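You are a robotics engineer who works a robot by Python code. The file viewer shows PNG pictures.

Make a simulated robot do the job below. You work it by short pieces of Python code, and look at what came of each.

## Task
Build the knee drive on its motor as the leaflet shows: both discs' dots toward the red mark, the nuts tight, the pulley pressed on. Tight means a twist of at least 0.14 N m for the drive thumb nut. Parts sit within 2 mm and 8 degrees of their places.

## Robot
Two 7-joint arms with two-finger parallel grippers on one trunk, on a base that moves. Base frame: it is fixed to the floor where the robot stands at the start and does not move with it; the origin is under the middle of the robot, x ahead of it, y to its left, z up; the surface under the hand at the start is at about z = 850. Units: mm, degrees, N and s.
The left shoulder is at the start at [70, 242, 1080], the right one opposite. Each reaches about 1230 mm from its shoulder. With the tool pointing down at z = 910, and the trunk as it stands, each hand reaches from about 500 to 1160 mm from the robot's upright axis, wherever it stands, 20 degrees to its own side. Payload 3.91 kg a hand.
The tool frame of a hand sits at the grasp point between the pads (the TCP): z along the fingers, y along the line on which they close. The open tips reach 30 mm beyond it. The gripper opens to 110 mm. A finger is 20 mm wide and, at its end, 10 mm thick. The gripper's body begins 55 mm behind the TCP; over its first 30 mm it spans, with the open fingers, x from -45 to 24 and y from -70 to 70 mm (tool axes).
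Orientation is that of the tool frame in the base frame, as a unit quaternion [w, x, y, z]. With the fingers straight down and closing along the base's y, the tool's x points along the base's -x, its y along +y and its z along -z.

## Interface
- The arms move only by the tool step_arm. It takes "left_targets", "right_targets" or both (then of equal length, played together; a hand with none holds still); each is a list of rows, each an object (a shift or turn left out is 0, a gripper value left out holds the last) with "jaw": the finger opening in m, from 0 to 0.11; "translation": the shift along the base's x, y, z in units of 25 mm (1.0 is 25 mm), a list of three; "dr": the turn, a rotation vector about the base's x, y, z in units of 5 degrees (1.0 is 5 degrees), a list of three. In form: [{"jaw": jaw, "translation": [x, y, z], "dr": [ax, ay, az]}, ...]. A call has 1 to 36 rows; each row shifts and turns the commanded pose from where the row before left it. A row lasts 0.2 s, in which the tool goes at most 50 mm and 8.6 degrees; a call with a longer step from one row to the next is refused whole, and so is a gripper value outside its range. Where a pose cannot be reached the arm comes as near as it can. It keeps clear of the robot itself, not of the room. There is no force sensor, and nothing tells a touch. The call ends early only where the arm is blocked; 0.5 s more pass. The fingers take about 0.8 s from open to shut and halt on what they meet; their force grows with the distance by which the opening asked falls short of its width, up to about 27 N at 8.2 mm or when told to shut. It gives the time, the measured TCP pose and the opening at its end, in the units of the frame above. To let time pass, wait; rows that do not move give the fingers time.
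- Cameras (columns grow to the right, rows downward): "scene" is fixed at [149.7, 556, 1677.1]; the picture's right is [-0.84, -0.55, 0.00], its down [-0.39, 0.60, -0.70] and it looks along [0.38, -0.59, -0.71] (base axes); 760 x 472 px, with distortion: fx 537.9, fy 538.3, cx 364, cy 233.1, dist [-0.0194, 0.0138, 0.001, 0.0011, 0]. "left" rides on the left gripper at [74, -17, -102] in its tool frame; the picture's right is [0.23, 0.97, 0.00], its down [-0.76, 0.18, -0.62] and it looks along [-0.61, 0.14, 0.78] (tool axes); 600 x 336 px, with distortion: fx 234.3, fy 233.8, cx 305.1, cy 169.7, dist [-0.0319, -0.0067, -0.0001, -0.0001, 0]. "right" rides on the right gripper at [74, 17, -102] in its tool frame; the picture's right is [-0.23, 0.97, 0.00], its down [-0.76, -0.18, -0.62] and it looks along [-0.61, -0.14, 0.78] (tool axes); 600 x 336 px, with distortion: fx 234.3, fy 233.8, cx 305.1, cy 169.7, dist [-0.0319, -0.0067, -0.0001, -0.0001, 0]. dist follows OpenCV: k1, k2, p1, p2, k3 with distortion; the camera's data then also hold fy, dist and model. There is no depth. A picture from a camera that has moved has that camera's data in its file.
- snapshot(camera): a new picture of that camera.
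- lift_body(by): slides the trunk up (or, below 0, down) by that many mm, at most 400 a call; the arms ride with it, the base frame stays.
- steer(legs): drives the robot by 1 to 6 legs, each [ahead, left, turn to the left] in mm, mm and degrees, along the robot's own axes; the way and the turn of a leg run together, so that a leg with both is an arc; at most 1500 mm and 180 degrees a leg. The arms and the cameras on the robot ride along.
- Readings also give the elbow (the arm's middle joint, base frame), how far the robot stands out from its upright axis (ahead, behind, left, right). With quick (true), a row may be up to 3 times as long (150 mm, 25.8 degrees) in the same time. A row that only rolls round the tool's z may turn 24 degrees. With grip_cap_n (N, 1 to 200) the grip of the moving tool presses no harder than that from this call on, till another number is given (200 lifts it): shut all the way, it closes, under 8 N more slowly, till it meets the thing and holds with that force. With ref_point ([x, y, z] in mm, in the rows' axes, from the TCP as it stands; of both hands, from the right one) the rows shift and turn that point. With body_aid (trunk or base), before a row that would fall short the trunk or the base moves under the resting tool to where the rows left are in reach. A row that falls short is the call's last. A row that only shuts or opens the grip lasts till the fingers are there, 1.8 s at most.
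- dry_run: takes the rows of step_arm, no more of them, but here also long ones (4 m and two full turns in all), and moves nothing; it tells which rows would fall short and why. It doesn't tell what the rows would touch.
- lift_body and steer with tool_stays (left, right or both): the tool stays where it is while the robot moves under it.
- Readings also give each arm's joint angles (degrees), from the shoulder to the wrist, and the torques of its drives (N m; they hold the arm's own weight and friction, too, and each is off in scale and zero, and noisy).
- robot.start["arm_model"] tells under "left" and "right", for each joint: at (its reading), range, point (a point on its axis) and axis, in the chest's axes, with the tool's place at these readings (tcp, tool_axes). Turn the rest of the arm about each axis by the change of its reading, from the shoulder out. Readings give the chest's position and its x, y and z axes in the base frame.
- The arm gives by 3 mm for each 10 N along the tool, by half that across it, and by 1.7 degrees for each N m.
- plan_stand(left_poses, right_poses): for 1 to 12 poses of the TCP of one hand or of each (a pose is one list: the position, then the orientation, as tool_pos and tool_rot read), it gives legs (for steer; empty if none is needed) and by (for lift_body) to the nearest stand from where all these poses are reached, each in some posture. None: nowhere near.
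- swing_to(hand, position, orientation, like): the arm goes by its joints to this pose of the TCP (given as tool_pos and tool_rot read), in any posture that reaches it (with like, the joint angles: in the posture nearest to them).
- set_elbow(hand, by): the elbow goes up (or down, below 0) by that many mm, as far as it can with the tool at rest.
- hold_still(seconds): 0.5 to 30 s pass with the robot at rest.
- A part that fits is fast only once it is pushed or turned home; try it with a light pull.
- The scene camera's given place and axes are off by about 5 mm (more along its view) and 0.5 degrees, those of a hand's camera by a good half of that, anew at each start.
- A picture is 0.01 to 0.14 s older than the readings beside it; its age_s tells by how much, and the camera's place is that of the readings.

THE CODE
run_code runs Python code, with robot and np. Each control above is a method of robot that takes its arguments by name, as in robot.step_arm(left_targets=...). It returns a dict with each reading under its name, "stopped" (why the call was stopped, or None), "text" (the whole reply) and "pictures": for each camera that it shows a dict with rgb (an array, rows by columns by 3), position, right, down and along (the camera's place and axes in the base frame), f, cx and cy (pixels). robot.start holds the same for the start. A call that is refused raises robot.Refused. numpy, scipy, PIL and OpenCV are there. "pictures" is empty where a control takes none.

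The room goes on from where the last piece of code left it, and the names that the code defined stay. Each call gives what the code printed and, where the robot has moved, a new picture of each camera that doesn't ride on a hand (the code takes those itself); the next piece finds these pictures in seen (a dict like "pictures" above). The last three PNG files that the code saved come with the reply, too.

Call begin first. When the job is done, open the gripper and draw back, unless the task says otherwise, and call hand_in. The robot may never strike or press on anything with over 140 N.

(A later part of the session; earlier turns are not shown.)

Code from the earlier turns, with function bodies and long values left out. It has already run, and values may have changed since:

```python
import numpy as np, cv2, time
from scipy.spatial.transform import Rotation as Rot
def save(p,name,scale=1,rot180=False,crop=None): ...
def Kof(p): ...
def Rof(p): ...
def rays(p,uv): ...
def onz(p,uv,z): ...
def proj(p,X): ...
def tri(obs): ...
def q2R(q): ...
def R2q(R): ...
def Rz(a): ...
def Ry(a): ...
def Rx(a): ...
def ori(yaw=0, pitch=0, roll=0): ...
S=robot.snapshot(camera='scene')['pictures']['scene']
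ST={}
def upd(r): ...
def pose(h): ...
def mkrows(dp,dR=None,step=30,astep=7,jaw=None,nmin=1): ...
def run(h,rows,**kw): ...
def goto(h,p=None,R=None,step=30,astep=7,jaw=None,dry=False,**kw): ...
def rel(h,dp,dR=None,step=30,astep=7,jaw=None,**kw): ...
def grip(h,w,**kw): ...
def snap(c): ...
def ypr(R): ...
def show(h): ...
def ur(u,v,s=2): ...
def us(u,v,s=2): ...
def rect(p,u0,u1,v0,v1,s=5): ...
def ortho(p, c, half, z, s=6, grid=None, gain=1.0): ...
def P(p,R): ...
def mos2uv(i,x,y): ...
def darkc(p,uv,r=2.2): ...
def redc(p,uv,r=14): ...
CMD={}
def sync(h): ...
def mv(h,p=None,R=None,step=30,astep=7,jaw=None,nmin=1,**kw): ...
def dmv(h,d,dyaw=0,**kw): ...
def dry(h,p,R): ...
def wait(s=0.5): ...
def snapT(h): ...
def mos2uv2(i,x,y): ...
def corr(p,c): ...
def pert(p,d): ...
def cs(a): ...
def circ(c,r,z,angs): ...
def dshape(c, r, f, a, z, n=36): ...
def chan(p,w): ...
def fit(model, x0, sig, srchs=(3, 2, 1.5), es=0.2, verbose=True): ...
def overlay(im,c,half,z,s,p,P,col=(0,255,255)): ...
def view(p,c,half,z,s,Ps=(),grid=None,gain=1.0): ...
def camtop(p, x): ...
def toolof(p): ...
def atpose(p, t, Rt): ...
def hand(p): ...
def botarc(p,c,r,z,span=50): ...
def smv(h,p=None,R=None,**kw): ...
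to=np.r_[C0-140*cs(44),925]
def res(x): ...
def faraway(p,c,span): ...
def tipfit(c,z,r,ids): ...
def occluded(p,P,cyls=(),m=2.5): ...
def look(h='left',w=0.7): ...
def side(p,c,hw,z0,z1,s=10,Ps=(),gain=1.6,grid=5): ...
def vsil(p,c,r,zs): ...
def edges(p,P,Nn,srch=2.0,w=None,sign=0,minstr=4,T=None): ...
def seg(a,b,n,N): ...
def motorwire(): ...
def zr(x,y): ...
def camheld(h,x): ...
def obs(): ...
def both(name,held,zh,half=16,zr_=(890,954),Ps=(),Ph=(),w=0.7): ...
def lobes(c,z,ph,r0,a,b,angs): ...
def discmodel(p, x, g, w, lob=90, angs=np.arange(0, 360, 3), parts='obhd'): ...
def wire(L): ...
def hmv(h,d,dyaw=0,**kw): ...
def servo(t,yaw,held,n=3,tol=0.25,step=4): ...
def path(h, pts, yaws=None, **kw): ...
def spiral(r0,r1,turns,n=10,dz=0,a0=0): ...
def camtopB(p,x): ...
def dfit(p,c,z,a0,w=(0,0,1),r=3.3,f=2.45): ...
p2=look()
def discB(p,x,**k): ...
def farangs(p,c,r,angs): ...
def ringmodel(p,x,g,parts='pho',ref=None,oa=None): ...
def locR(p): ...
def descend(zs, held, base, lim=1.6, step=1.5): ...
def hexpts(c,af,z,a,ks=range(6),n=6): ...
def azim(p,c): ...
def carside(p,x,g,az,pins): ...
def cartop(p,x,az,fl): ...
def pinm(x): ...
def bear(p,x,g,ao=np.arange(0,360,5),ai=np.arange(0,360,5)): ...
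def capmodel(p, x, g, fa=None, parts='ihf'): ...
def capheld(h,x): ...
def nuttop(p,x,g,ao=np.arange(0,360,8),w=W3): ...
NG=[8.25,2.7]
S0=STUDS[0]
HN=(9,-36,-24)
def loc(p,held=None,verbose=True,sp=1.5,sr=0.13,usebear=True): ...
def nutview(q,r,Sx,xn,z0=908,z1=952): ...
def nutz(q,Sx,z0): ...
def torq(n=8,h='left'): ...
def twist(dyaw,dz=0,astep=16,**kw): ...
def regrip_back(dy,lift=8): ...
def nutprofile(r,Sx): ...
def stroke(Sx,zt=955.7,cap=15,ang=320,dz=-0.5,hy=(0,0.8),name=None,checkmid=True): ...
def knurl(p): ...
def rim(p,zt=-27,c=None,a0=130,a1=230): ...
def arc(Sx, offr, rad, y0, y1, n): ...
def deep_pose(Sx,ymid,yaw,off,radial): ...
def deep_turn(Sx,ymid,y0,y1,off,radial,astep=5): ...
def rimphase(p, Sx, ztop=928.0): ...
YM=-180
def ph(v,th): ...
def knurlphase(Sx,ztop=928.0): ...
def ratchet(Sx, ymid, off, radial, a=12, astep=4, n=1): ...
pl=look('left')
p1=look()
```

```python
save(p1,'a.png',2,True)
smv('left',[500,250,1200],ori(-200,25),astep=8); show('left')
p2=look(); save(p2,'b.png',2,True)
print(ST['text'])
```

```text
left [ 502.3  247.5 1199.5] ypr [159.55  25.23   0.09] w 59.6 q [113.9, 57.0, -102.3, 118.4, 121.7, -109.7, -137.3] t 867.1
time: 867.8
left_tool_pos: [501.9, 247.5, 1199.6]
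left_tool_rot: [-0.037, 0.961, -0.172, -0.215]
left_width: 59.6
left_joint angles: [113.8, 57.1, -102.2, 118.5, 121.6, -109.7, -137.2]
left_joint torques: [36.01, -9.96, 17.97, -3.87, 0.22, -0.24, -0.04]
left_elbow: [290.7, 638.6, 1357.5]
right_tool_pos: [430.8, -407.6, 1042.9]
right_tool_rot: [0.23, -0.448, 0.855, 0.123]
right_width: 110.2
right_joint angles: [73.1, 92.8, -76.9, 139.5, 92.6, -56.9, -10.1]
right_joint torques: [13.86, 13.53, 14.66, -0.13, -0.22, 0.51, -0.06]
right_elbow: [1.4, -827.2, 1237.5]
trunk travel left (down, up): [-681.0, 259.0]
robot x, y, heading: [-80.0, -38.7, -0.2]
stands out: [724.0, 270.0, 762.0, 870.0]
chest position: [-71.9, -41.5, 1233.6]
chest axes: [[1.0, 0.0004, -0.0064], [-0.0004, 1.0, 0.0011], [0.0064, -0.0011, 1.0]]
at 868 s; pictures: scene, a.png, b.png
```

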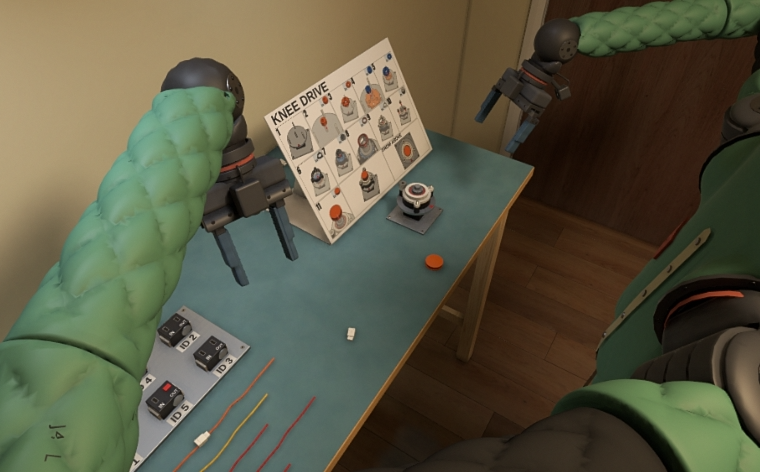

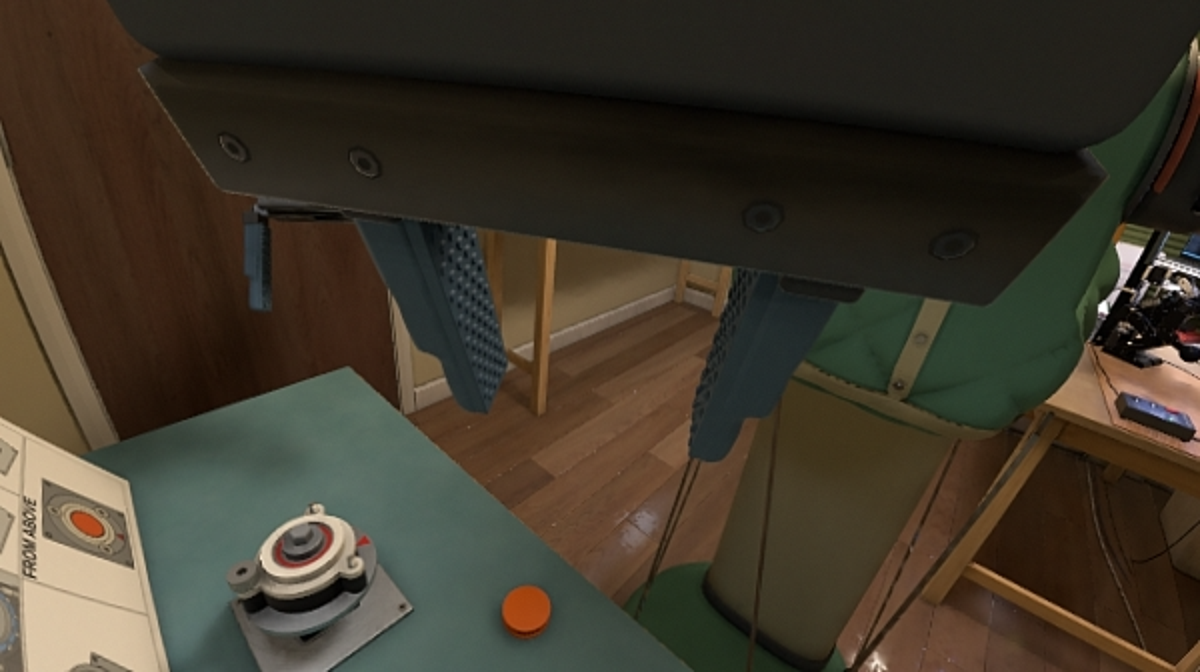

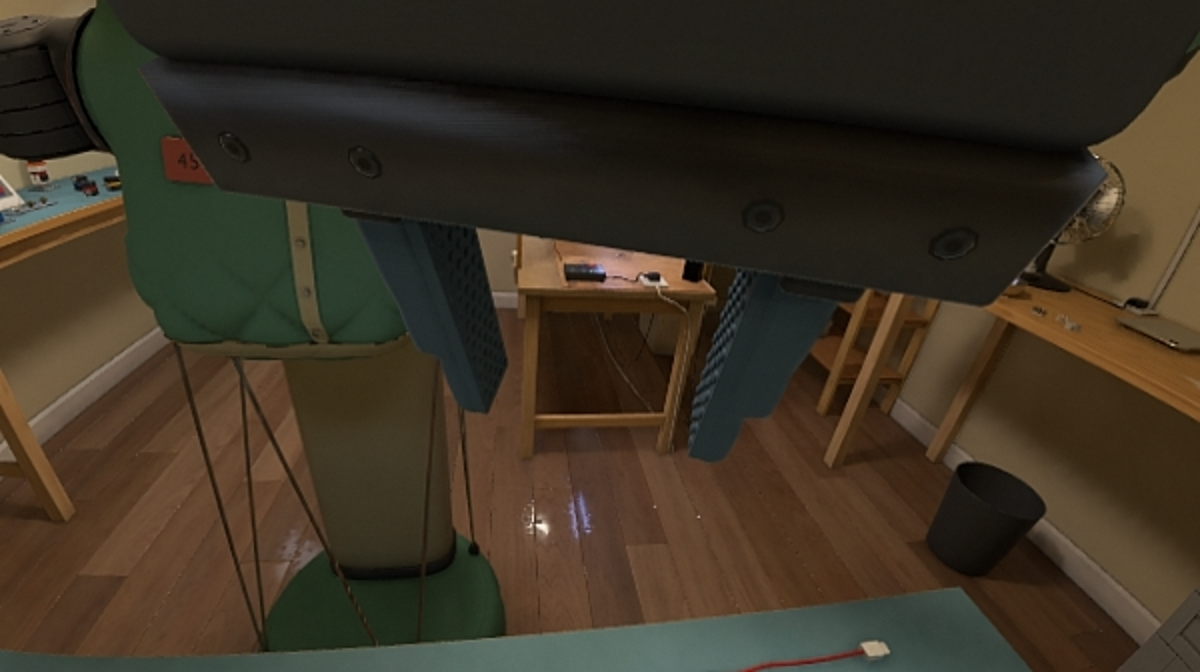

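```python
print(onz(p1,ur(540,412),0),onz(p1,ur(935,600),0),onz(p2,ur(527,457),0),onz(p2,ur(60,518),0))
smv('left',[520,100,1150],ori(-90,0),astep=8)
smv('left',[560,100,1150],ori(10,0),astep=8)
r=upd(robot.lift_body(by=240)); print(r['trunk travel left (down, up)'])
r=upd(robot.steer(legs=[[110,10,0],[0,0,-35]])); print(r['text'])
pl=look('left'); pr=look('right',0); CMD['left']=toolof(pl); CMD['right']=toolof(pr)
```

```text
[ -558.15 -1121.51     0.  ] [-803.29  315.95    0.  ] [-785.86  303.98    0.  ] [ -536.97 -1139.62     0.  ]
[-921.0, 19.0]
STOPPED: stopped in leg 2: the robot was blocked (the scanner: something stands in an arm's way); the commanded pose is now the measured one
time: 883.7
left_tool_pos: [685.5, -60.5, 1388.4]
left_tool_rot: [-0.001, 0.046, 0.999, -0.001]
left_width: 59.6
left_joint angles: [129.9, 40.1, -124.8, 120.7, 113.0, -69.9, 76.8]
left_joint torques: [39.33, -10.22, 14.82, -6.32, 0.03, 0.2, -0.13]
left_elbow: [576.6, 412.2, 1736.1]
right_tool_pos: [431.6, -516.3, 1283.0]
right_tool_rot: [0.243, -0.335, 0.906, 0.092]
right_width: 110.2
right_joint angles: [74.7, 92.8, -78.5, 139.8, 92.3, -56.9, -9.8]
right_joint torques: [14.45, 13.75, 15.64, 1.12, -0.34, 0.45, 0.01]
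right_elbow: [-89.0, -808.2, 1482.4]
trunk travel left (down, up): [-920.0, 20.0]
robot x, y, heading: [30.2, -28.0, -14.7]
stands out: [701.0, 270.0, 658.0, 872.0]
chest position: [39.2, -35.1, 1475.1]
chest axes: [[0.9671, -0.2545, -0.0066], [0.2545, 0.9671, 0.0021], [0.0059, -0.0037, 1.0]]
stopped in leg 2: the robot was blocked (the scanner: something stands in an arm's way); the commanded pose is now the measured one
at 884 s; pictures: scene
```

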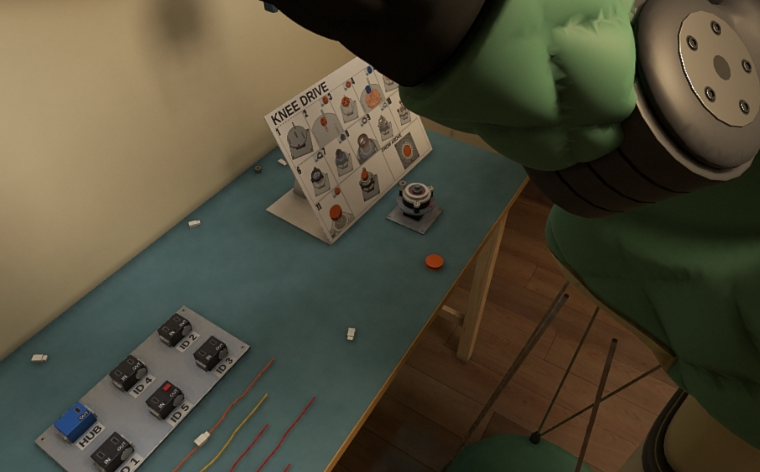

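```python
show('right')
for t,R in [([480,-500,1300],ori(75,70)),([480,-500,1330],ori(85,85))]:
    print(dry('right',t,R))
smv('right',[480,-500,1330],ori(85,85)); pr=look('right'); save(pr,'a.png',2,True); show('right')
print(proj(pr,ST['left_elbow']))
```

```text
right [ 431.6 -516.3 1283. ] ypr [40.52 30.11  0.26] w 110.2 q [74.7, 92.8, -78.5, 139.8, 92.3, -56.9, -9.8] t 884.4
every row is in reach
every row is in reach
right [ 480.9 -499.6 1327.7] ypr [84.12 84.89  0.55] w 110.2 q [26.2, 80.9, -35.6, 119.1, 164.5, -65.0, -92.3] t 889.7
[327.52 131.57]
at 890 s; pictures: scene, a.png
```

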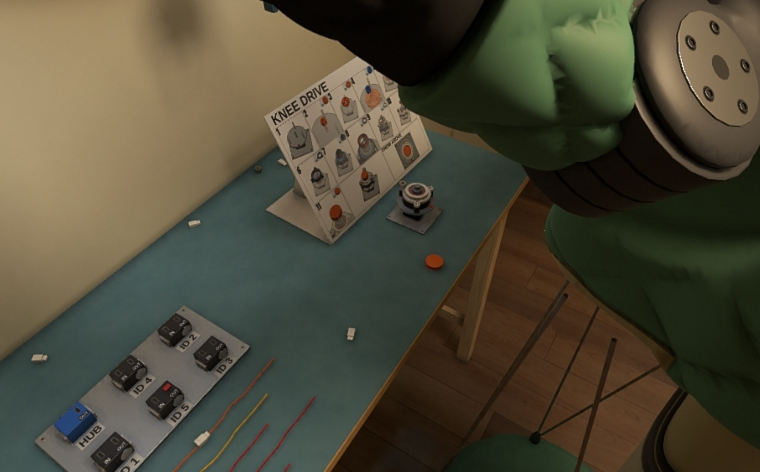

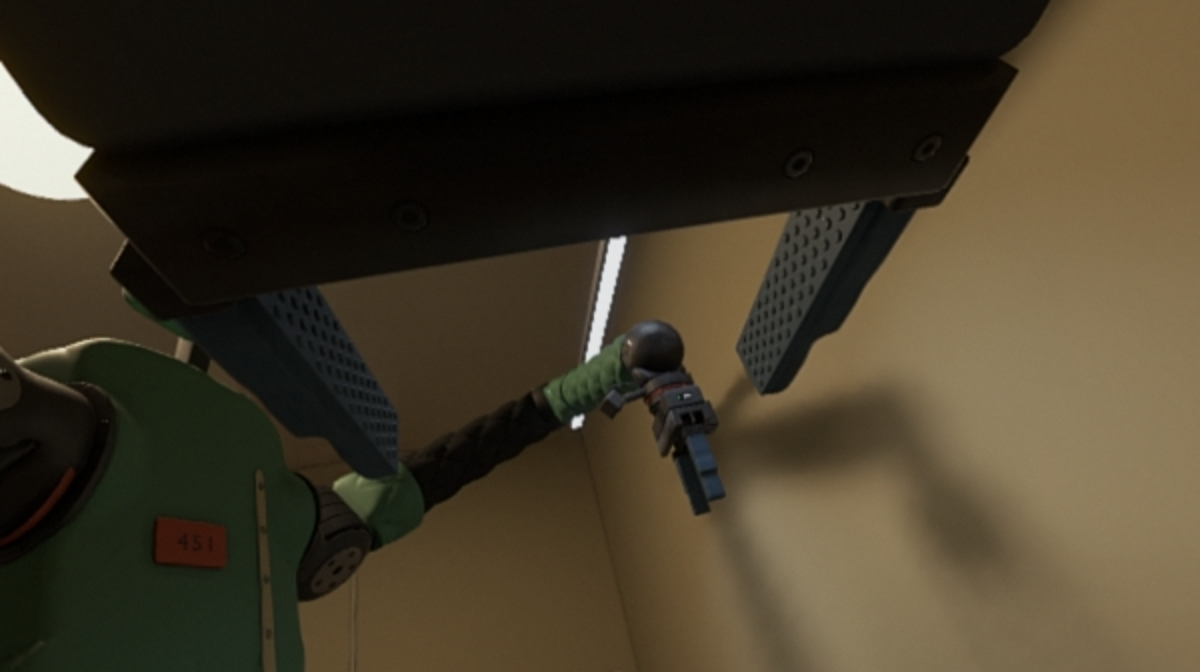

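```python
smv('right',[640,-560,1330],ori(85,80)); pr2=look('right'); save(pr2,'a.png',2,True); show('right'); print(ST['right_elbow'])
```

```text
right [ 640.4 -557.8 1327.5] ypr [84.24 80.    0.81] w 110.2 q [44.0, 62.2, -39.9, 97.2, 148.5, -77.4, -78.1] t 892.2
[119.8, -786.9, 1298.8]
at 892 s; pictures: scene, a.png
```

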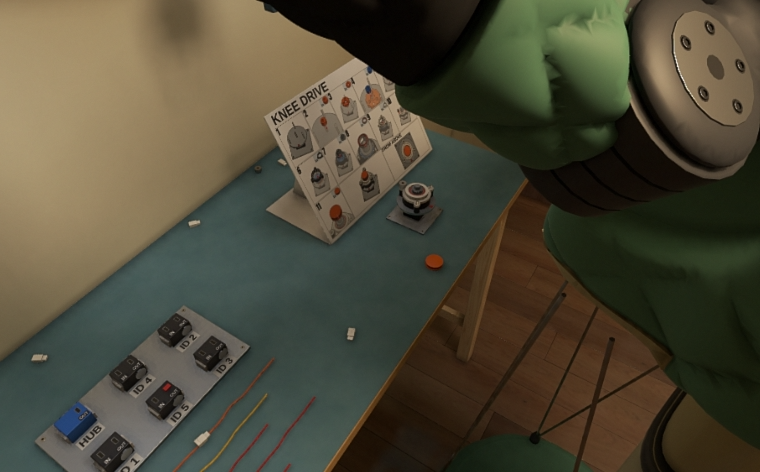

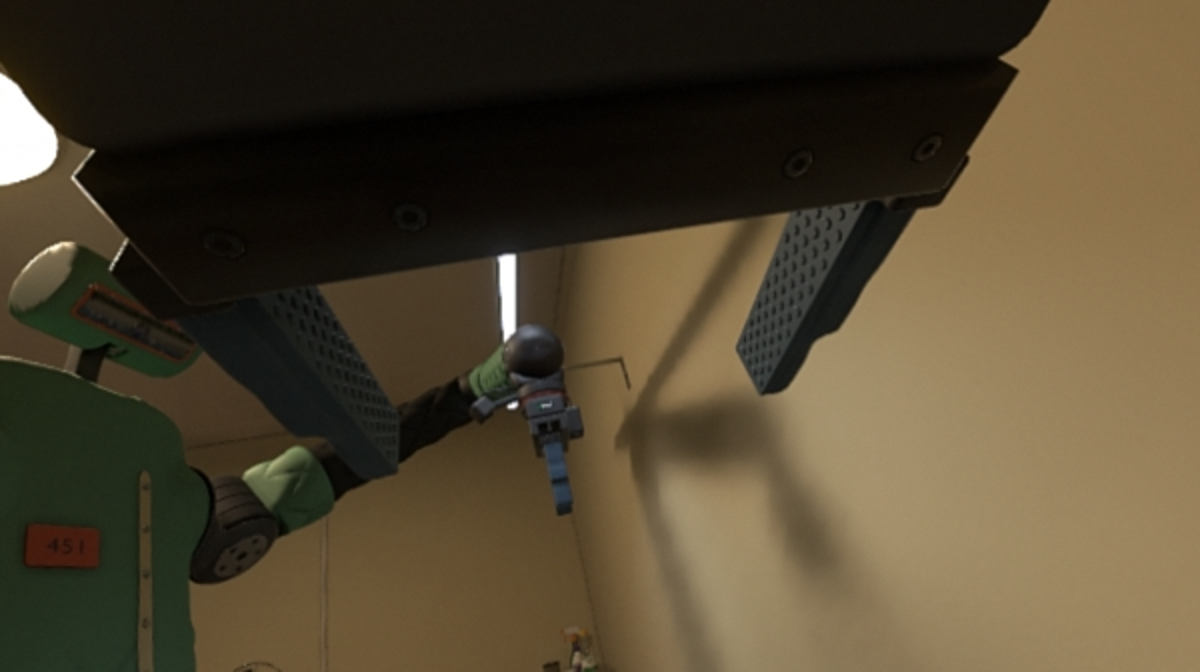

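```python
print(tri([(pr,ur(577,428)),(pr2,ur(512,408))]))
# bar line: plane intersection
def plane(p,a,b):
    d=rays(p,[a,b]); n=np.cross(d[0],d[1]); n/=np.linalg.norm(n); return n,n@p['position']
n1,d1=plane(pr,ur(617,240),ur(594,345)); n2,d2=plane(pr2,ur(507,258),ur(509,325))
for yy in (-300,0,300,600):
    print(yy,np.linalg.solve(np.array([n1,n2,[0,1,0]]),[d1,d2,yy]))
d=rays(pr2,ur(622,359))[0]; print(pr2['position']+d*(969-pr2['position'][0])/d[0])
d=rays(pr2,ur(629,388))[0]; print(pr2['position']+d*(969-pr2['position'][0])/d[0])
print(ST['left_elbow'],ST['left_joint torques'])
```

```text
(array([ 671.58,  572.56, 1742.64]), [array([0.1, 0.2]), array([-0.1, -0.2])])
-300 [ 674.02 -300.   1756.17]
0 [ 672.91    0.   1753.07]
300 [ 671.8   300.   1749.98]
600 [ 670.69  600.   1746.88]
[ 969.   424.4 1771.8]
[ 969.    437.04 1692.69]
[574.0, 413.3, 1740.9] [38.71, -9.27, 15.74, -6.63, -0.02, 0.38, 0.17]
at 892 s; pictures: none, as the robot has not moved
```

```python
smv('right',[520,-540,1320],ori(80,70))
smv('right',[450,-520,1290],ori(45,30))
r=upd(robot.lift_body(by=-110)); print(r['left_elbow'],r['left_tool_pos'])
r=upd(robot.set_elbow(hand='left',by=-80)); print(r['left_elbow'],r['left_tool_pos'],r['left_joint angles'])
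r=upd(robot.steer(legs=[[0,0,-20]])); print(r['text'])
pl=look('left'); pr=look('right',0); CMD['left']=toolof(pl); CMD['right']=toolof(pr)
save(pl,'l.png',2,True)
```

```text
[578.5, 414.6, 1628.2] [685.4, -59.9, 1278.8]
[602.6, 435.5, 1553.8] [685.3, -61.2, 1279.4] [119.4, 44.2, -111.9, 120.7, 107.4, -78.8, 80.3]
time: 901.3
left_tool_pos: [636.3, -282.8, 1277.7]
left_tool_rot: [-0.002, 0.22, 0.976, -0.002]
left_width: 59.6
left_joint angles: [119.4, 44.3, -111.9, 120.6, 107.4, -78.8, 80.2]
left_joint torques: [40.93, -9.08, 17.22, -4.45, -0.13, 0.3, -0.03]
left_elbow: [728.9, 211.4, 1551.5]
right_tool_pos: [255.7, -633.0, 1178.9]
right_tool_rot: [0.252, -0.208, 0.943, 0.054]
right_width: 110.2
right_joint angles: [39.9, 90.4, -42.5, 137.1, 95.2, -58.7, -15.1]
right_joint torques: [15.49, 35.22, 16.22, 0.6, -0.16, 0.42, 0.16]
right_elbow: [-329.2, -730.3, 1366.8]
trunk travel left (down, up): [-810.0, 130.0]
robot x, y, heading: [29.6, -31.4, -34.9]
stands out: [698.0, 270.0, 684.0, 870.0]
chest position: [36.9, -37.3, 1363.3]
chest axes: [[0.8199, -0.5724, -0.007], [0.5724, 0.8199, 0.0014], [0.005, -0.0051, 1.0]]
at 902 s; pictures: scene, l.png
```

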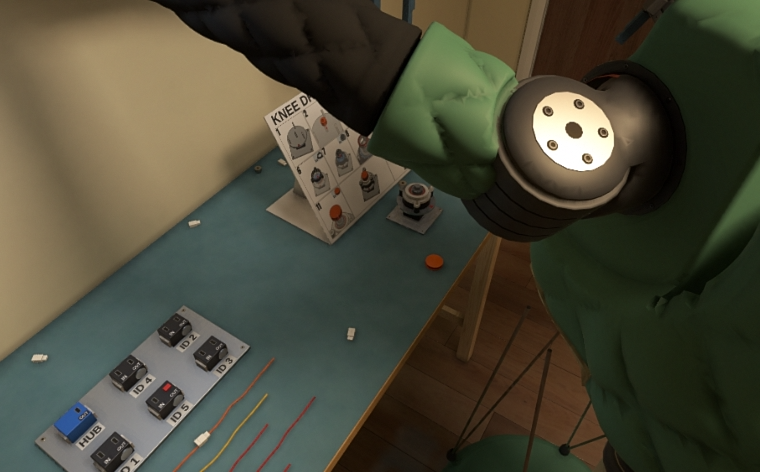

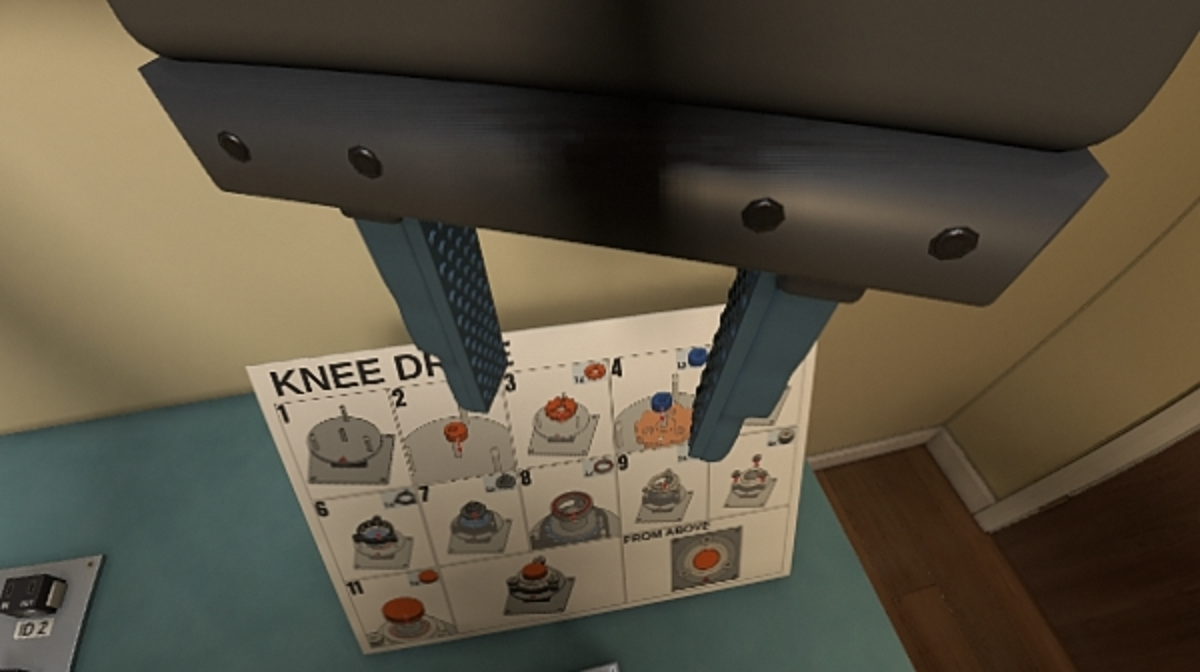

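```python
def arm(h='left'):
    t,R=pose(h); w=t-190*R.apply([0,0,1]); e=np.array(ST[h+'_elbow'])
    s=np.linspace(0,1,60)[:,None]; F=w+(e-w)*s; rad=np.where(s[:,0]<0.08,45,33+22*s[:,0])
    A=np.array([782,-66,1115.]); B=np.array([756,-472,1115.]); E=A+(B-A)*np.linspace(0,1,80)[:,None]
    Gp=np.array([t+R.apply([x,y,z]) for x in(-48,28) for y in(-75,0,75) for z in(-55,-85,-120)]+[t+R.apply([x,y,z]) for x in(65,105) for y in(-45,10) for z in(-90,-135)])
    dl=(np.linalg.norm(F[:,None]-E[None],axis=2).min(1)-rad).min(); dg=np.linalg.norm(Gp[:,None]-E[None],axis=2).min()
    print('tcp',t,'ypr',ypr(R),'wrist',w,'elbow',e,'| forearm-leaflet',round(dl),'hand-leaflet',round(dg),'wall',round(969-max(Gp[:,0].max(),(F[:,0]+rad).max(),e[0]+70)),'q',ST[h+'_joint angles'])
smv('left',[760,-200,1250],ori(-10,0)); arm()
smv('left',[870,-220,1200],ori(0,0),jaw=40); arm()
W1=look(); save(W1,'a.png',2,True)
smv('left',[868,-220,1170],ori(0,-15)); arm()
W2=look(); save(W2,'b.png',2,True)
```

```text
tcp [ 758.9 -201.5 1250.9] ypr [-10.1   -0.23  -0.02] wrist [ 759.66 -201.57 1440.9 ] elbow [ 718.2  301.1 1509.9] | forearm-leaflet 281 hand-leaflet 192 wall 149 q [118.6, 54.8, -116.4, 114.9, 103.5, -80.9, 80.1]
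tcp [ 869.5 -221.9 1199.9] ypr [-0.11  0.11  0.  ] wrist [ 869.12 -221.9  1389.9 ] elbow [ 735.6  260.5 1491.5] | forearm-leaflet 246 hand-leaflet 154 wall 51 q [113.2, 51.1, -118.2, 100.5, 102.3, -77.6, 79.3]
tcp [ 866.1 -219.4 1170.6] ypr [ -0.1  -14.82   0.1 ] wrist [ 914.69 -219.83 1354.28] elbow [ 744.2  246.4 1466.5] | forearm-leaflet 233 hand-leaflet 139 wall 9 q [108.1, 50.4, -116.4, 94.2, 115.0, -81.1, 72.0]
at 908 s; pictures: scene, a.png, b.png
```

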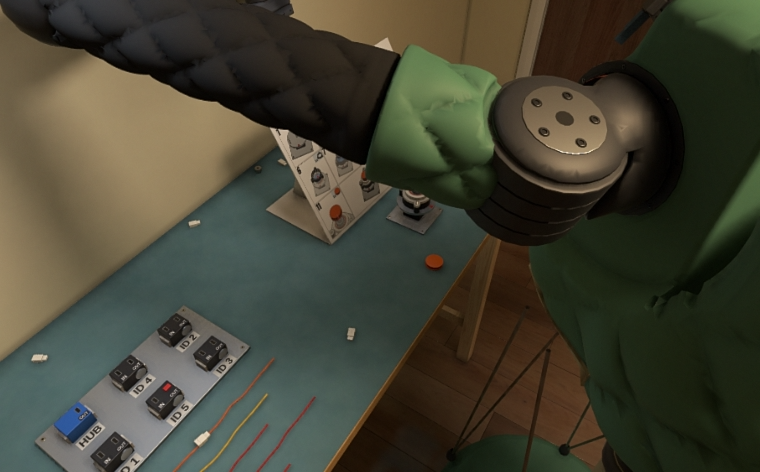

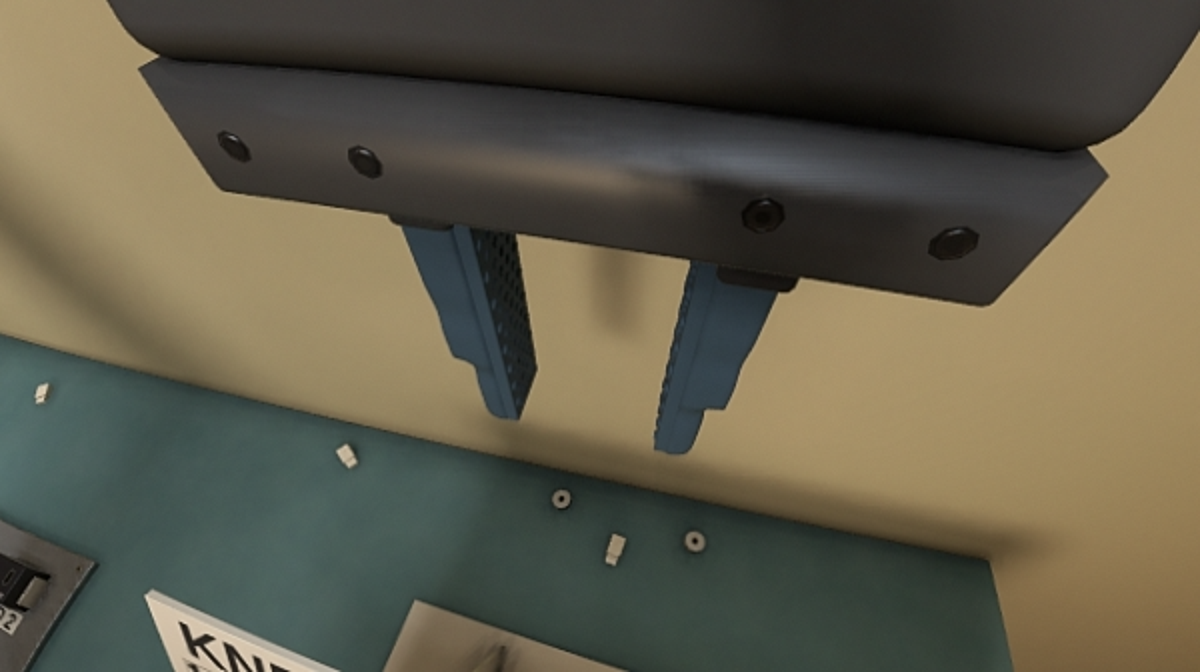

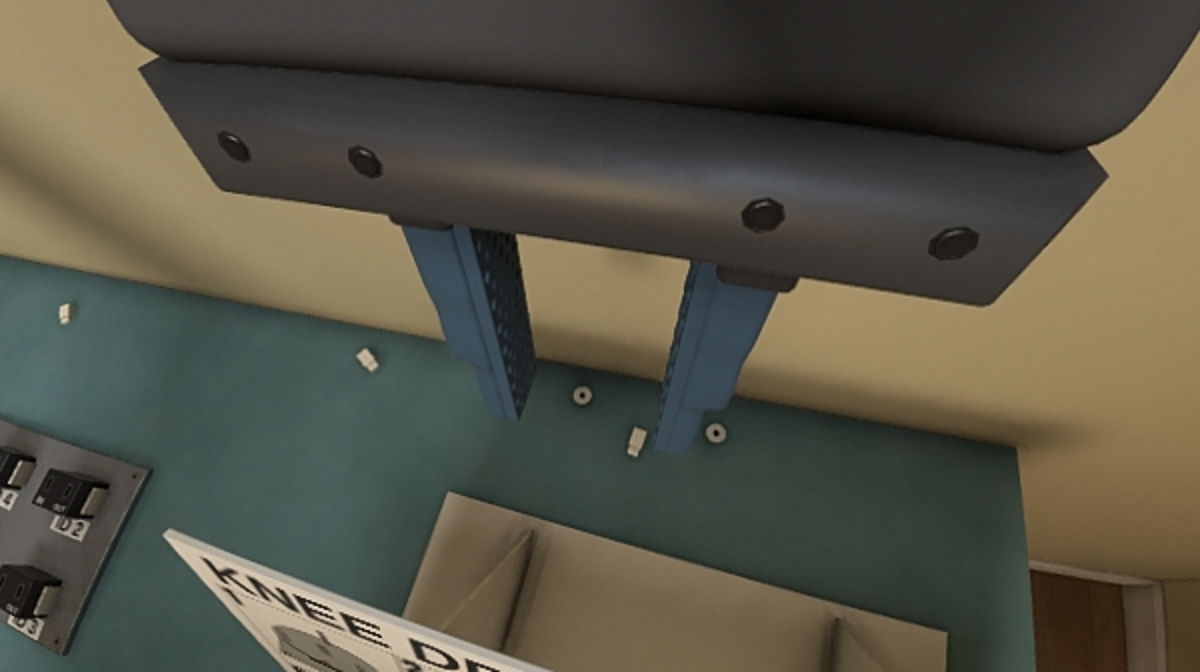

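```python
print(ST['left_joint torques'])
smv('left',[890,-200,1170],ori(0,14)); arm(); print(ST['left_joint torques'])
for nm,a,b,z in (('A',(561,498),(582,396),861.5),('B',(694,541),(716,433),861.5),('conn',(615,549),(637,441),856),('gus',(505,645),(533,531),853)):
    print(nm,onz(W1,ur(*a),z),onz(W2,ur(*b),z))
print(onz(W2,ur(837,618),853),onz(W2,[ur(200,296),ur(600,372),ur(1016,447)],850.5))
print('TL',tri([(W1,ur(148,592)),(W2,ur(166,531)),(pl,ur(246,366))]))
d=rays(W2,ur(440,622))[0]; print('gusset pt',W2['position']+d*((-166-W2['position'][1])/d[1]))
```

```text
[45.91, -8.67, 19.32, -3.31, 0.14, 0.07, -0.09]
tcp [ 890.9 -200.9 1170.6] ypr [-0.22 14.02 -0.09] wrist [ 844.86 -200.43 1354.94] elbow [ 731.5  278.2 1491.3] | forearm-leaflet 205 hand-leaflet 118 wall 45 q [114.5, 52.7, -123.1, 105.4, 86.1, -71.8, 86.1]
[42.69, -12.13, 18.77, -3.13, -0.17, 0.03, 0.01]
A [ 940.35 -175.93  861.5 ] [ 939.45 -175.57  861.5 ]
B [ 929.46 -300.35  861.5 ] [ 929.91 -300.33  861.5 ]
conn [ 908.88 -233.53  856.  ] [ 909.81 -232.98  856.  ]
gus [ 817.8  -161.89  853.  ] [ 816.29 -159.89  853.  ]
[ 804.9  -411.24  853.  ] [[ 968.53  284.27  850.5 ]
 [ 969.62 -185.88  850.5 ]
 [ 972.01 -565.86  850.5 ]]
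TL (array([ 789.7 ,  -73.63, 1114.47]), [array([0.7, 0.4]), array([-0.1, -0.1]), array([-0.4, -0.1])])
gusset pt [ 776.41 -166.   1058.76]
at 910 s; pictures: scene
```

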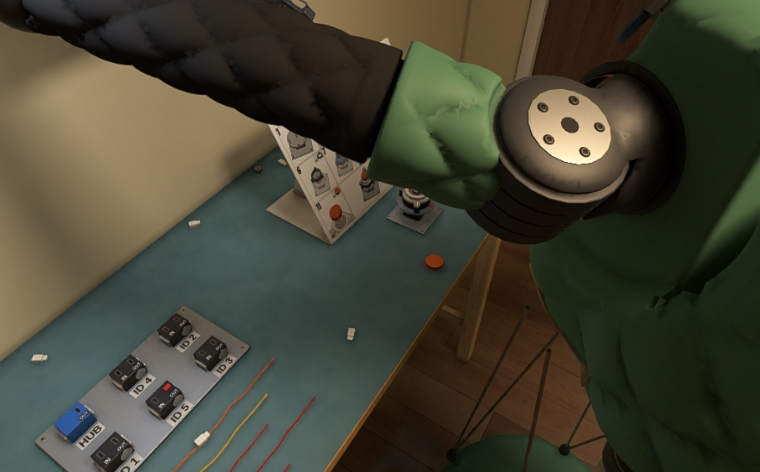

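```python
PT=17
RA=ori(0,PT); zt_=RA.apply([0,0,1])
NA=np.array([939.8,-175.8,856.5])
for z in (1080,1000,940):
    smv('left',[921,-178,z],RA,step=20,jaw=32); arm()
A1=look(); save(A1,'a.png',2,True)
x=fit(lambda x:[(a,b,c,{}) for a,b,c,o in nuttop(A1,x,NG)],[940,-175.8,861.5],[3,3,.01],srchs=(4,2,1.5))
print(onz(A1,[ur(500,300)],850.5))
save(view(A1,x,(45,60),861.5,8,wire(nuttop(A1,x,NG)),10,1.3),'b.png')
```

```text
tcp [ 921.1 -179.3 1080.6] ypr [-0.24 16.8   0.03] wrist [ 866.2  -179.19 1262.5 ] elbow [ 743.2  280.4 1439.8] | forearm-leaflet 128 hand-leaflet 29 wall 18 q [105.7, 54.2, -121.9, 102.7, 76.8, -67.3, 86.6]
tcp [ 920.6 -180.1 1000. ] ypr [-0.25 16.79  0.15] wrist [ 865.7  -180.37 1181.9 ] elbow [ 749.5  262.8 1402.9] | forearm-leaflet 68 hand-leaflet 17 wall 18 q [100.0, 52.5, -123.3, 100.5, 72.6, -62.4, 89.2]
tcp [ 920.7 -178.7  940.2] ypr [-0.24 16.8   0.03] wrist [ 865.8  -178.59 1122.1 ] elbow [ 754.2  247.  1382.3] | forearm-leaflet 40 hand-leaflet 76 wall 18 q [95.4, 50.7, -124.4, 97.7, 69.5, -58.3, 91.3]
fit [ 940.14 -175.57  861.5 ] n 69 of 69 mad 0.1
[[1073.58  -87.08  850.5 ]]
at 915 s; pictures: scene, a.png, b.png
```

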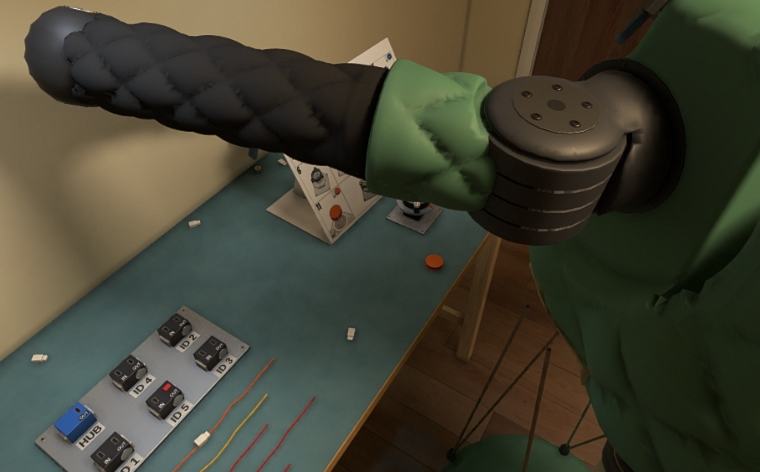

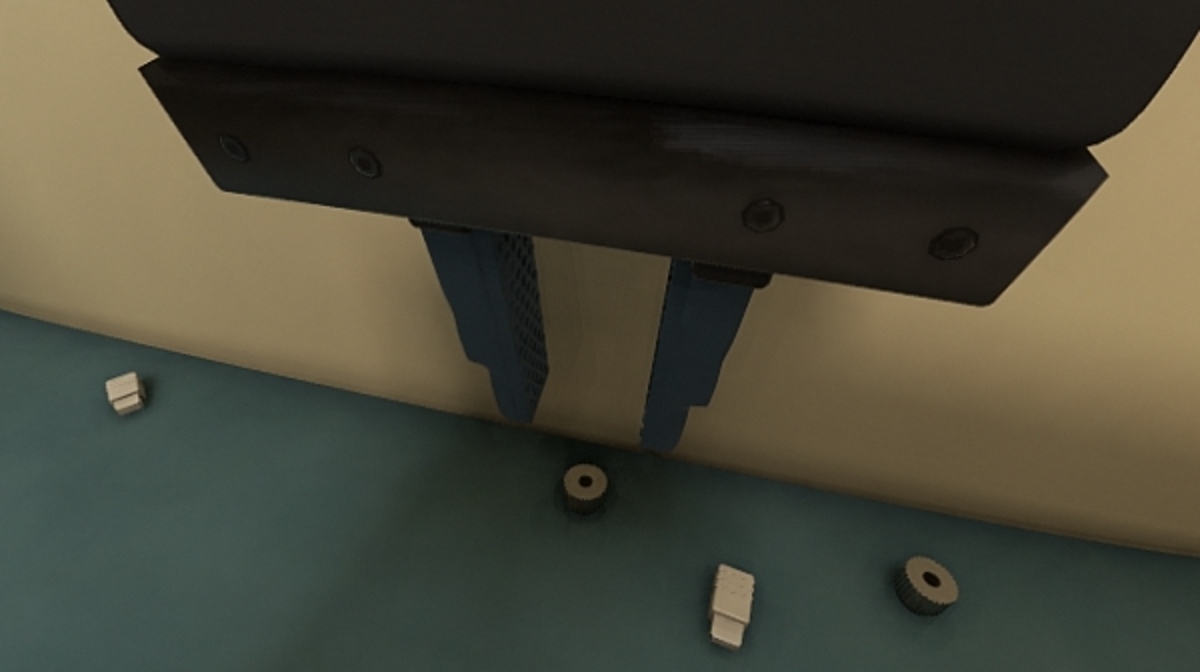

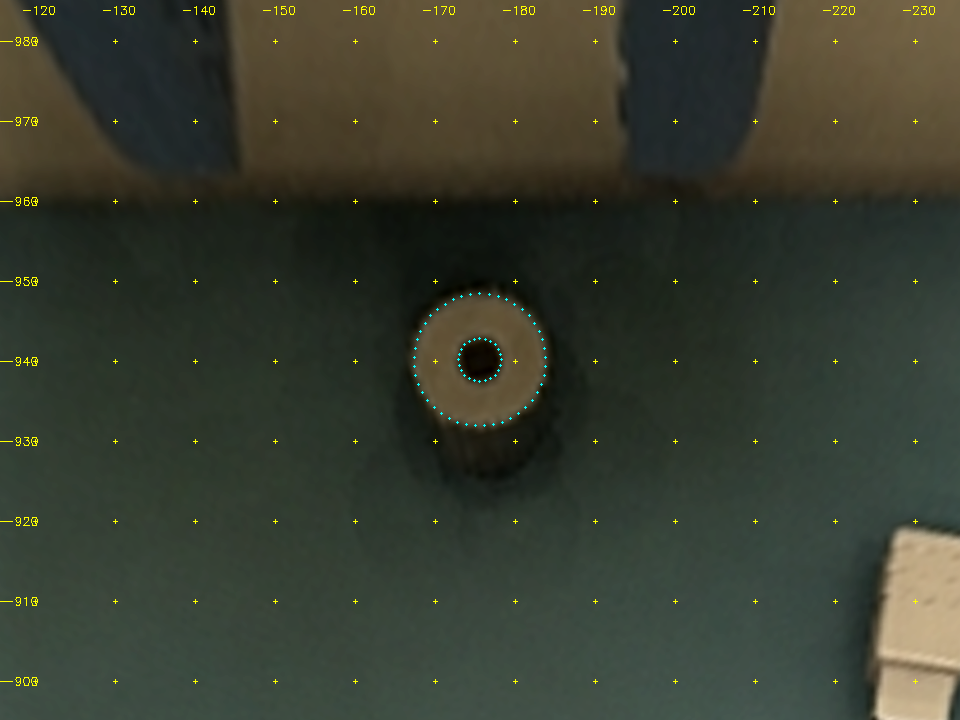

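```python
def arm(h='left'):
    t,R=pose(h); w=t-190*R.apply([0,0,1]); e=np.array(ST[h+'_elbow'])
    s=np.linspace(0,1,60)[:,None]; F=w+(e-w)*s; rad=np.where(s[:,0]<0.08,45,33+22*s[:,0])
    A=np.array([790,-70,1115.]); B=np.array([766,-475,1115.]); E=A+(B-A)*np.linspace(0,1,80)[:,None]
    Gp=np.array([t+R.apply([x,y,z]) for x in(-45,28) for y in(-75,0,75) for z in(-55,-85,-120)]+[t+R.apply([x,y,z]) for x,z in((104,-115),(80,-135),(86,-92)) for y in(-40,0)])
    dl=(np.linalg.norm(F[:,None]-E[None],axis=2).min(1)-rad).min(); dg=np.linalg.norm(Gp[:,None]-E[None],axis=2).min()
    print('tcp',t,'wrist',w,'elbow',e,'| forearm-leaflet',round(dl),'hand-leaflet',round(dg),'wall',round(969-max(Gp[:,0].max(),(F[:,0]+rad).max(),e[0]+70)),'T',ST[h+'_joint torques'])
    return dl
def nutlook(g):
    p=look(); t,Rt=toolof(p)
    x=fit(lambda x:[(a,b,c,{}) for a,b,c,o in nuttop(p,x,NG)],[g[0],g[1],861.5],[3,3,.01],srchs=(3,2,1.5))
    tip=t+Rt.apply([0,0,30]); print('tip',tip,'nut-tip',x-tip,'cmd-t',CMD['left'][0]-t,'read',pose('left')[0]-t)
    return p,x,tip
smv('left',[927,-175.8,905],RA,step=10,jaw=28); assert arm()>18
p,x,tip=nutlook([940,-175.6])
dmv('left',[x[0]-1.3-tip[0],x[1]-tip[1]-.2,862-tip[2]],step=5); assert arm()>15
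p,x,tip=nutlook(x)
dmv('left',[x[0]-1.3-tip[0],x[1]-tip[1]-.2,856.2-tip[2]],step=3); arm()
p,x,tip=nutlook(x)
save(p,'a.png',5,True,(230,50,380,160))
```

```text
tcp [ 925.3 -176.6  906.2] wrist [ 869.68 -176.49 1087.88] elbow [ 757.2  244.9 1349.3] | forearm-leaflet 26 hand-leaflet 106 wall 16 T [47.99, -1.21, 13.3, 0.39, -0.03, 0.45, -0.03]
fit [ 939.53 -176.18  861.5 ] n 69 of 69 mad 0.1
tip [ 934.35 -175.71  875.83] nut-tip [  5.18  -0.47 -14.33] cmd-t [ 1.37 -0.07  0.46] read [ 0.47 -0.87  0.96]
tcp [ 930.6 -177.6  891.1] wrist [ 875.34 -177.49 1072.89] elbow [ 754.7  238.9 1341.6] | forearm-leaflet 22 hand-leaflet 122 wall 11 T [45.98, 0.35, 16.33, 0.69, -0.23, 0.25, -0.03]
fit [ 939.48 -176.19  861.5 ] n 69 of 69 mad 0.2
tip [ 939.23 -176.33  862.32] nut-tip [ 0.25  0.14 -0.82] cmd-t [ 0.4  -0.17  0.15] read [ 0.12 -1.1   0.28]
tcp [ 928.2 -178.4  885.9] wrist [ 873.3  -178.34 1067.8 ] elbow [ 753.2  237.4 1338.1] | forearm-leaflet 18 hand-leaflet 126 wall 13 T [45.05, 1.0, 17.04, -0.15, -0.42, 0.12, -0.04]
fit [ 939.77 -175.72  861.5 ] n 69 of 69 mad 0.18
tip [ 937.08 -175.91  856.47] nut-tip [2.68 0.18 5.03] cmd-t [ 1.53 -0.64 -0.11] read [-0.3  -1.21 -0.85]
at 920 s; pictures: scene, a.png
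```

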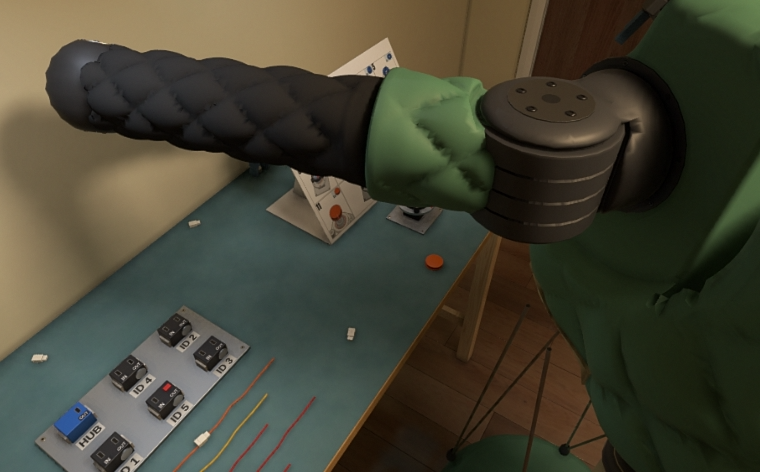

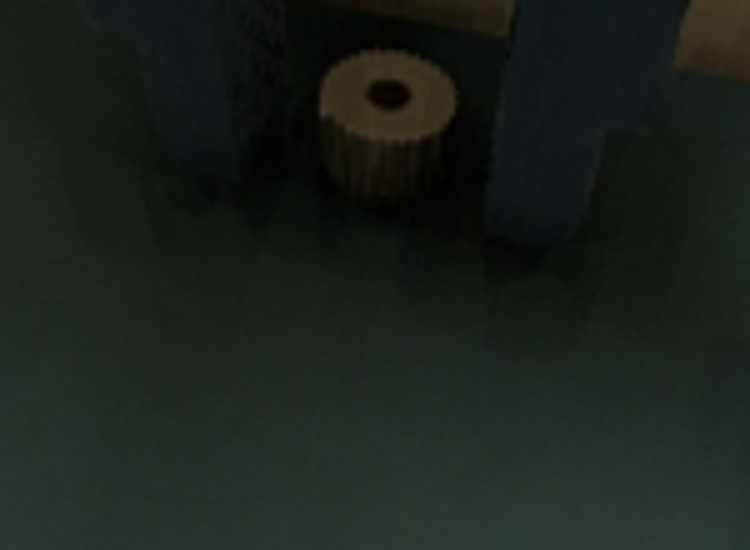

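```python
dmv('left',[0.8,0,-1])
grip('left',20); grip('left',0); print(ST['left_width']); wA=ST['left_width']
pA=look(); tA,RtA=toolof(pA); zgA=CMD['left'][0][2]; print(tA)
for z in (900,960,1020,1080,1180):
    smv('left',[930,-177,z],RA,step=15); arm()
smv('left',[860,-100,1200],RA); arm()
smv('left',[640,60,1170],RA); arm()
smv('left',[600,90,960],RA); arm()
p=look(); save(p,'a.png',2,True)
S2=snap('scene')
save(np.hstack([S['rgb'][20:260,240:460],S2['rgb'][20:260,240:460]]),'b.png',3)
```

```text
15.4
[ 930.02 -176.8   884.92]
tcp [ 928.5 -176.6  898. ] wrist [ 872.88 -176.86 1079.68] elbow [ 753.9  241.3 1343.7] | forearm-leaflet 23 hand-leaflet 115 wall 13 T [39.68, 0.35, 18.48, -0.89, -0.34, -0.13, -0.04]
tcp [ 928.2 -179.2  959.6] wrist [ 873.3  -179.84 1141.49] elbow [ 750.   258.8 1374.6] | forearm-leaflet 45 hand-leaflet 57 wall 13 T [43.96, -1.6, 17.46, -1.37, -0.17, 0.17, 0.0]
tcp [ 928.  -177.9 1018.7] wrist [ 873.1  -178.54 1200.59] elbow [ 746.2  275.9 1396.6] | forearm-leaflet 79 hand-leaflet 20 wall 14 T [42.9, -4.34, 17.98, -1.26, -0.45, 0.01, 0.04]
tcp [ 929.9 -177.4 1079.5] wrist [ 875.   -178.04 1261.39] elbow [ 739.1  288.  1422.6] | forearm-leaflet 127 hand-leaflet 47 wall 12 T [41.71, -6.2, 19.12, -1.64, -0.28, 0.26, 0.04]
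tcp [ 930.3 -178.  1180.3] wrist [ 875.4  -178.27 1362.2 ] elbow [ 730.4  302.5 1453.7] | forearm-leaflet 219 hand-leaflet 134 wall 11 T [41.06, -8.7, 18.99, -2.44, -0.47, 0.14, 0.15]
tcp [ 859.3 -101.6 1199.8] wrist [ 804.76 -102.24 1381.8 ] elbow [ 695.5  388.6 1442. ] | forearm-leaflet 222 hand-leaflet 133 wall 82 T [34.26, -13.38, 18.15, -2.39, -0.23, 0.23, 0.0]
Traceback (most recent call last):
  File "code104", line 8, in <module>
    smv('left',[640,60,1170],RA); arm()
    ~~~^^^^^^^^^^^^^^^^^^^^^^^^^
  File "code27", line 5, in smv
    if 'every' not in t: raise RuntimeError(t)
                         ^^^^^^^^^^^^^^^^^^^^^
RuntimeError: left hand would fall short: row 3 (row 3: joint 4 at its end (1 is at the shoulder); short by 36.0 mm and 0.0 degrees; the last pose is in reach with the trunk moved by -200.0 mm; with body_aid the robot looks for a place from which the rows are in reach)
at 930 s; pictures: scene
```

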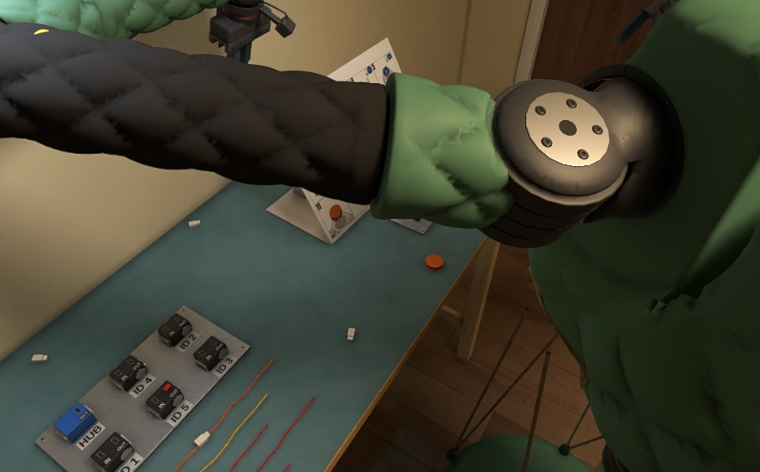

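```python
smv('left',[860,90,1190],RA); arm()
smv('left',[795,90,960],RA); arm()
def setdown(xy,ztrue,R):
    smv('left',[xy[0],xy[1],895],R,step=12)
    zs=[]
    p=look(); zs.append(toolof(p)[0][2]-CMD['left'][0][2]); zs.append(pose('left')[0][2]-CMD['left'][0][2])
    dmv('left',[0,0,-6],step=3)
    p=look(); zs.append(toolof(p)[0][2]-CMD['left'][0][2]); zs.append(pose('left')[0][2]-CMD['left'][0][2])
    print(np.round(zs,1))
    dmv('left',[0,0,ztrue-0.6-np.mean(zs)-CMD['left'][0][2]],step=1.5)
    p=look(); print(toolof(p)[0],ST['left_joint torques'])
    grip('left',30)
    dmv('left',[0,0,35],step=8)
    return look()
p=setdown([795,90],884.7,RA); save(p,'a.png',2,True)
S2=snap('scene')
save(np.hstack([S['rgb'][20:260,240:460],S2['rgb'][20:260,240:460]]),'b.png',3)
```

```text
tcp [ 857.4   88.9 1191.2] wrist [ 802.5    88.63 1373.1 ] elbow [ 577.8  541.3 1371.4] | forearm-leaflet 258 hand-leaflet 149 wall 84 T [19.92, -18.06, 17.32, 0.1, -0.2, 0.34, -0.15]
tcp [794.2  89.6 961.8] wrist [ 739.66   89.39 1143.8 ] elbow [ 595.1  527.8 1354.7] | forearm-leaflet 125 hand-leaflet 89 wall 147 T [19.27, -3.78, 15.75, 3.74, -0.33, 0.28, -0.03]
[1.3 2.3 0.6 0.9]
[793.55  88.87 884.26] [21.93, 2.24, 14.04, 5.47, -0.45, 0.12, 0.03]
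at 944 s; pictures: scene, a.png, b.png
```

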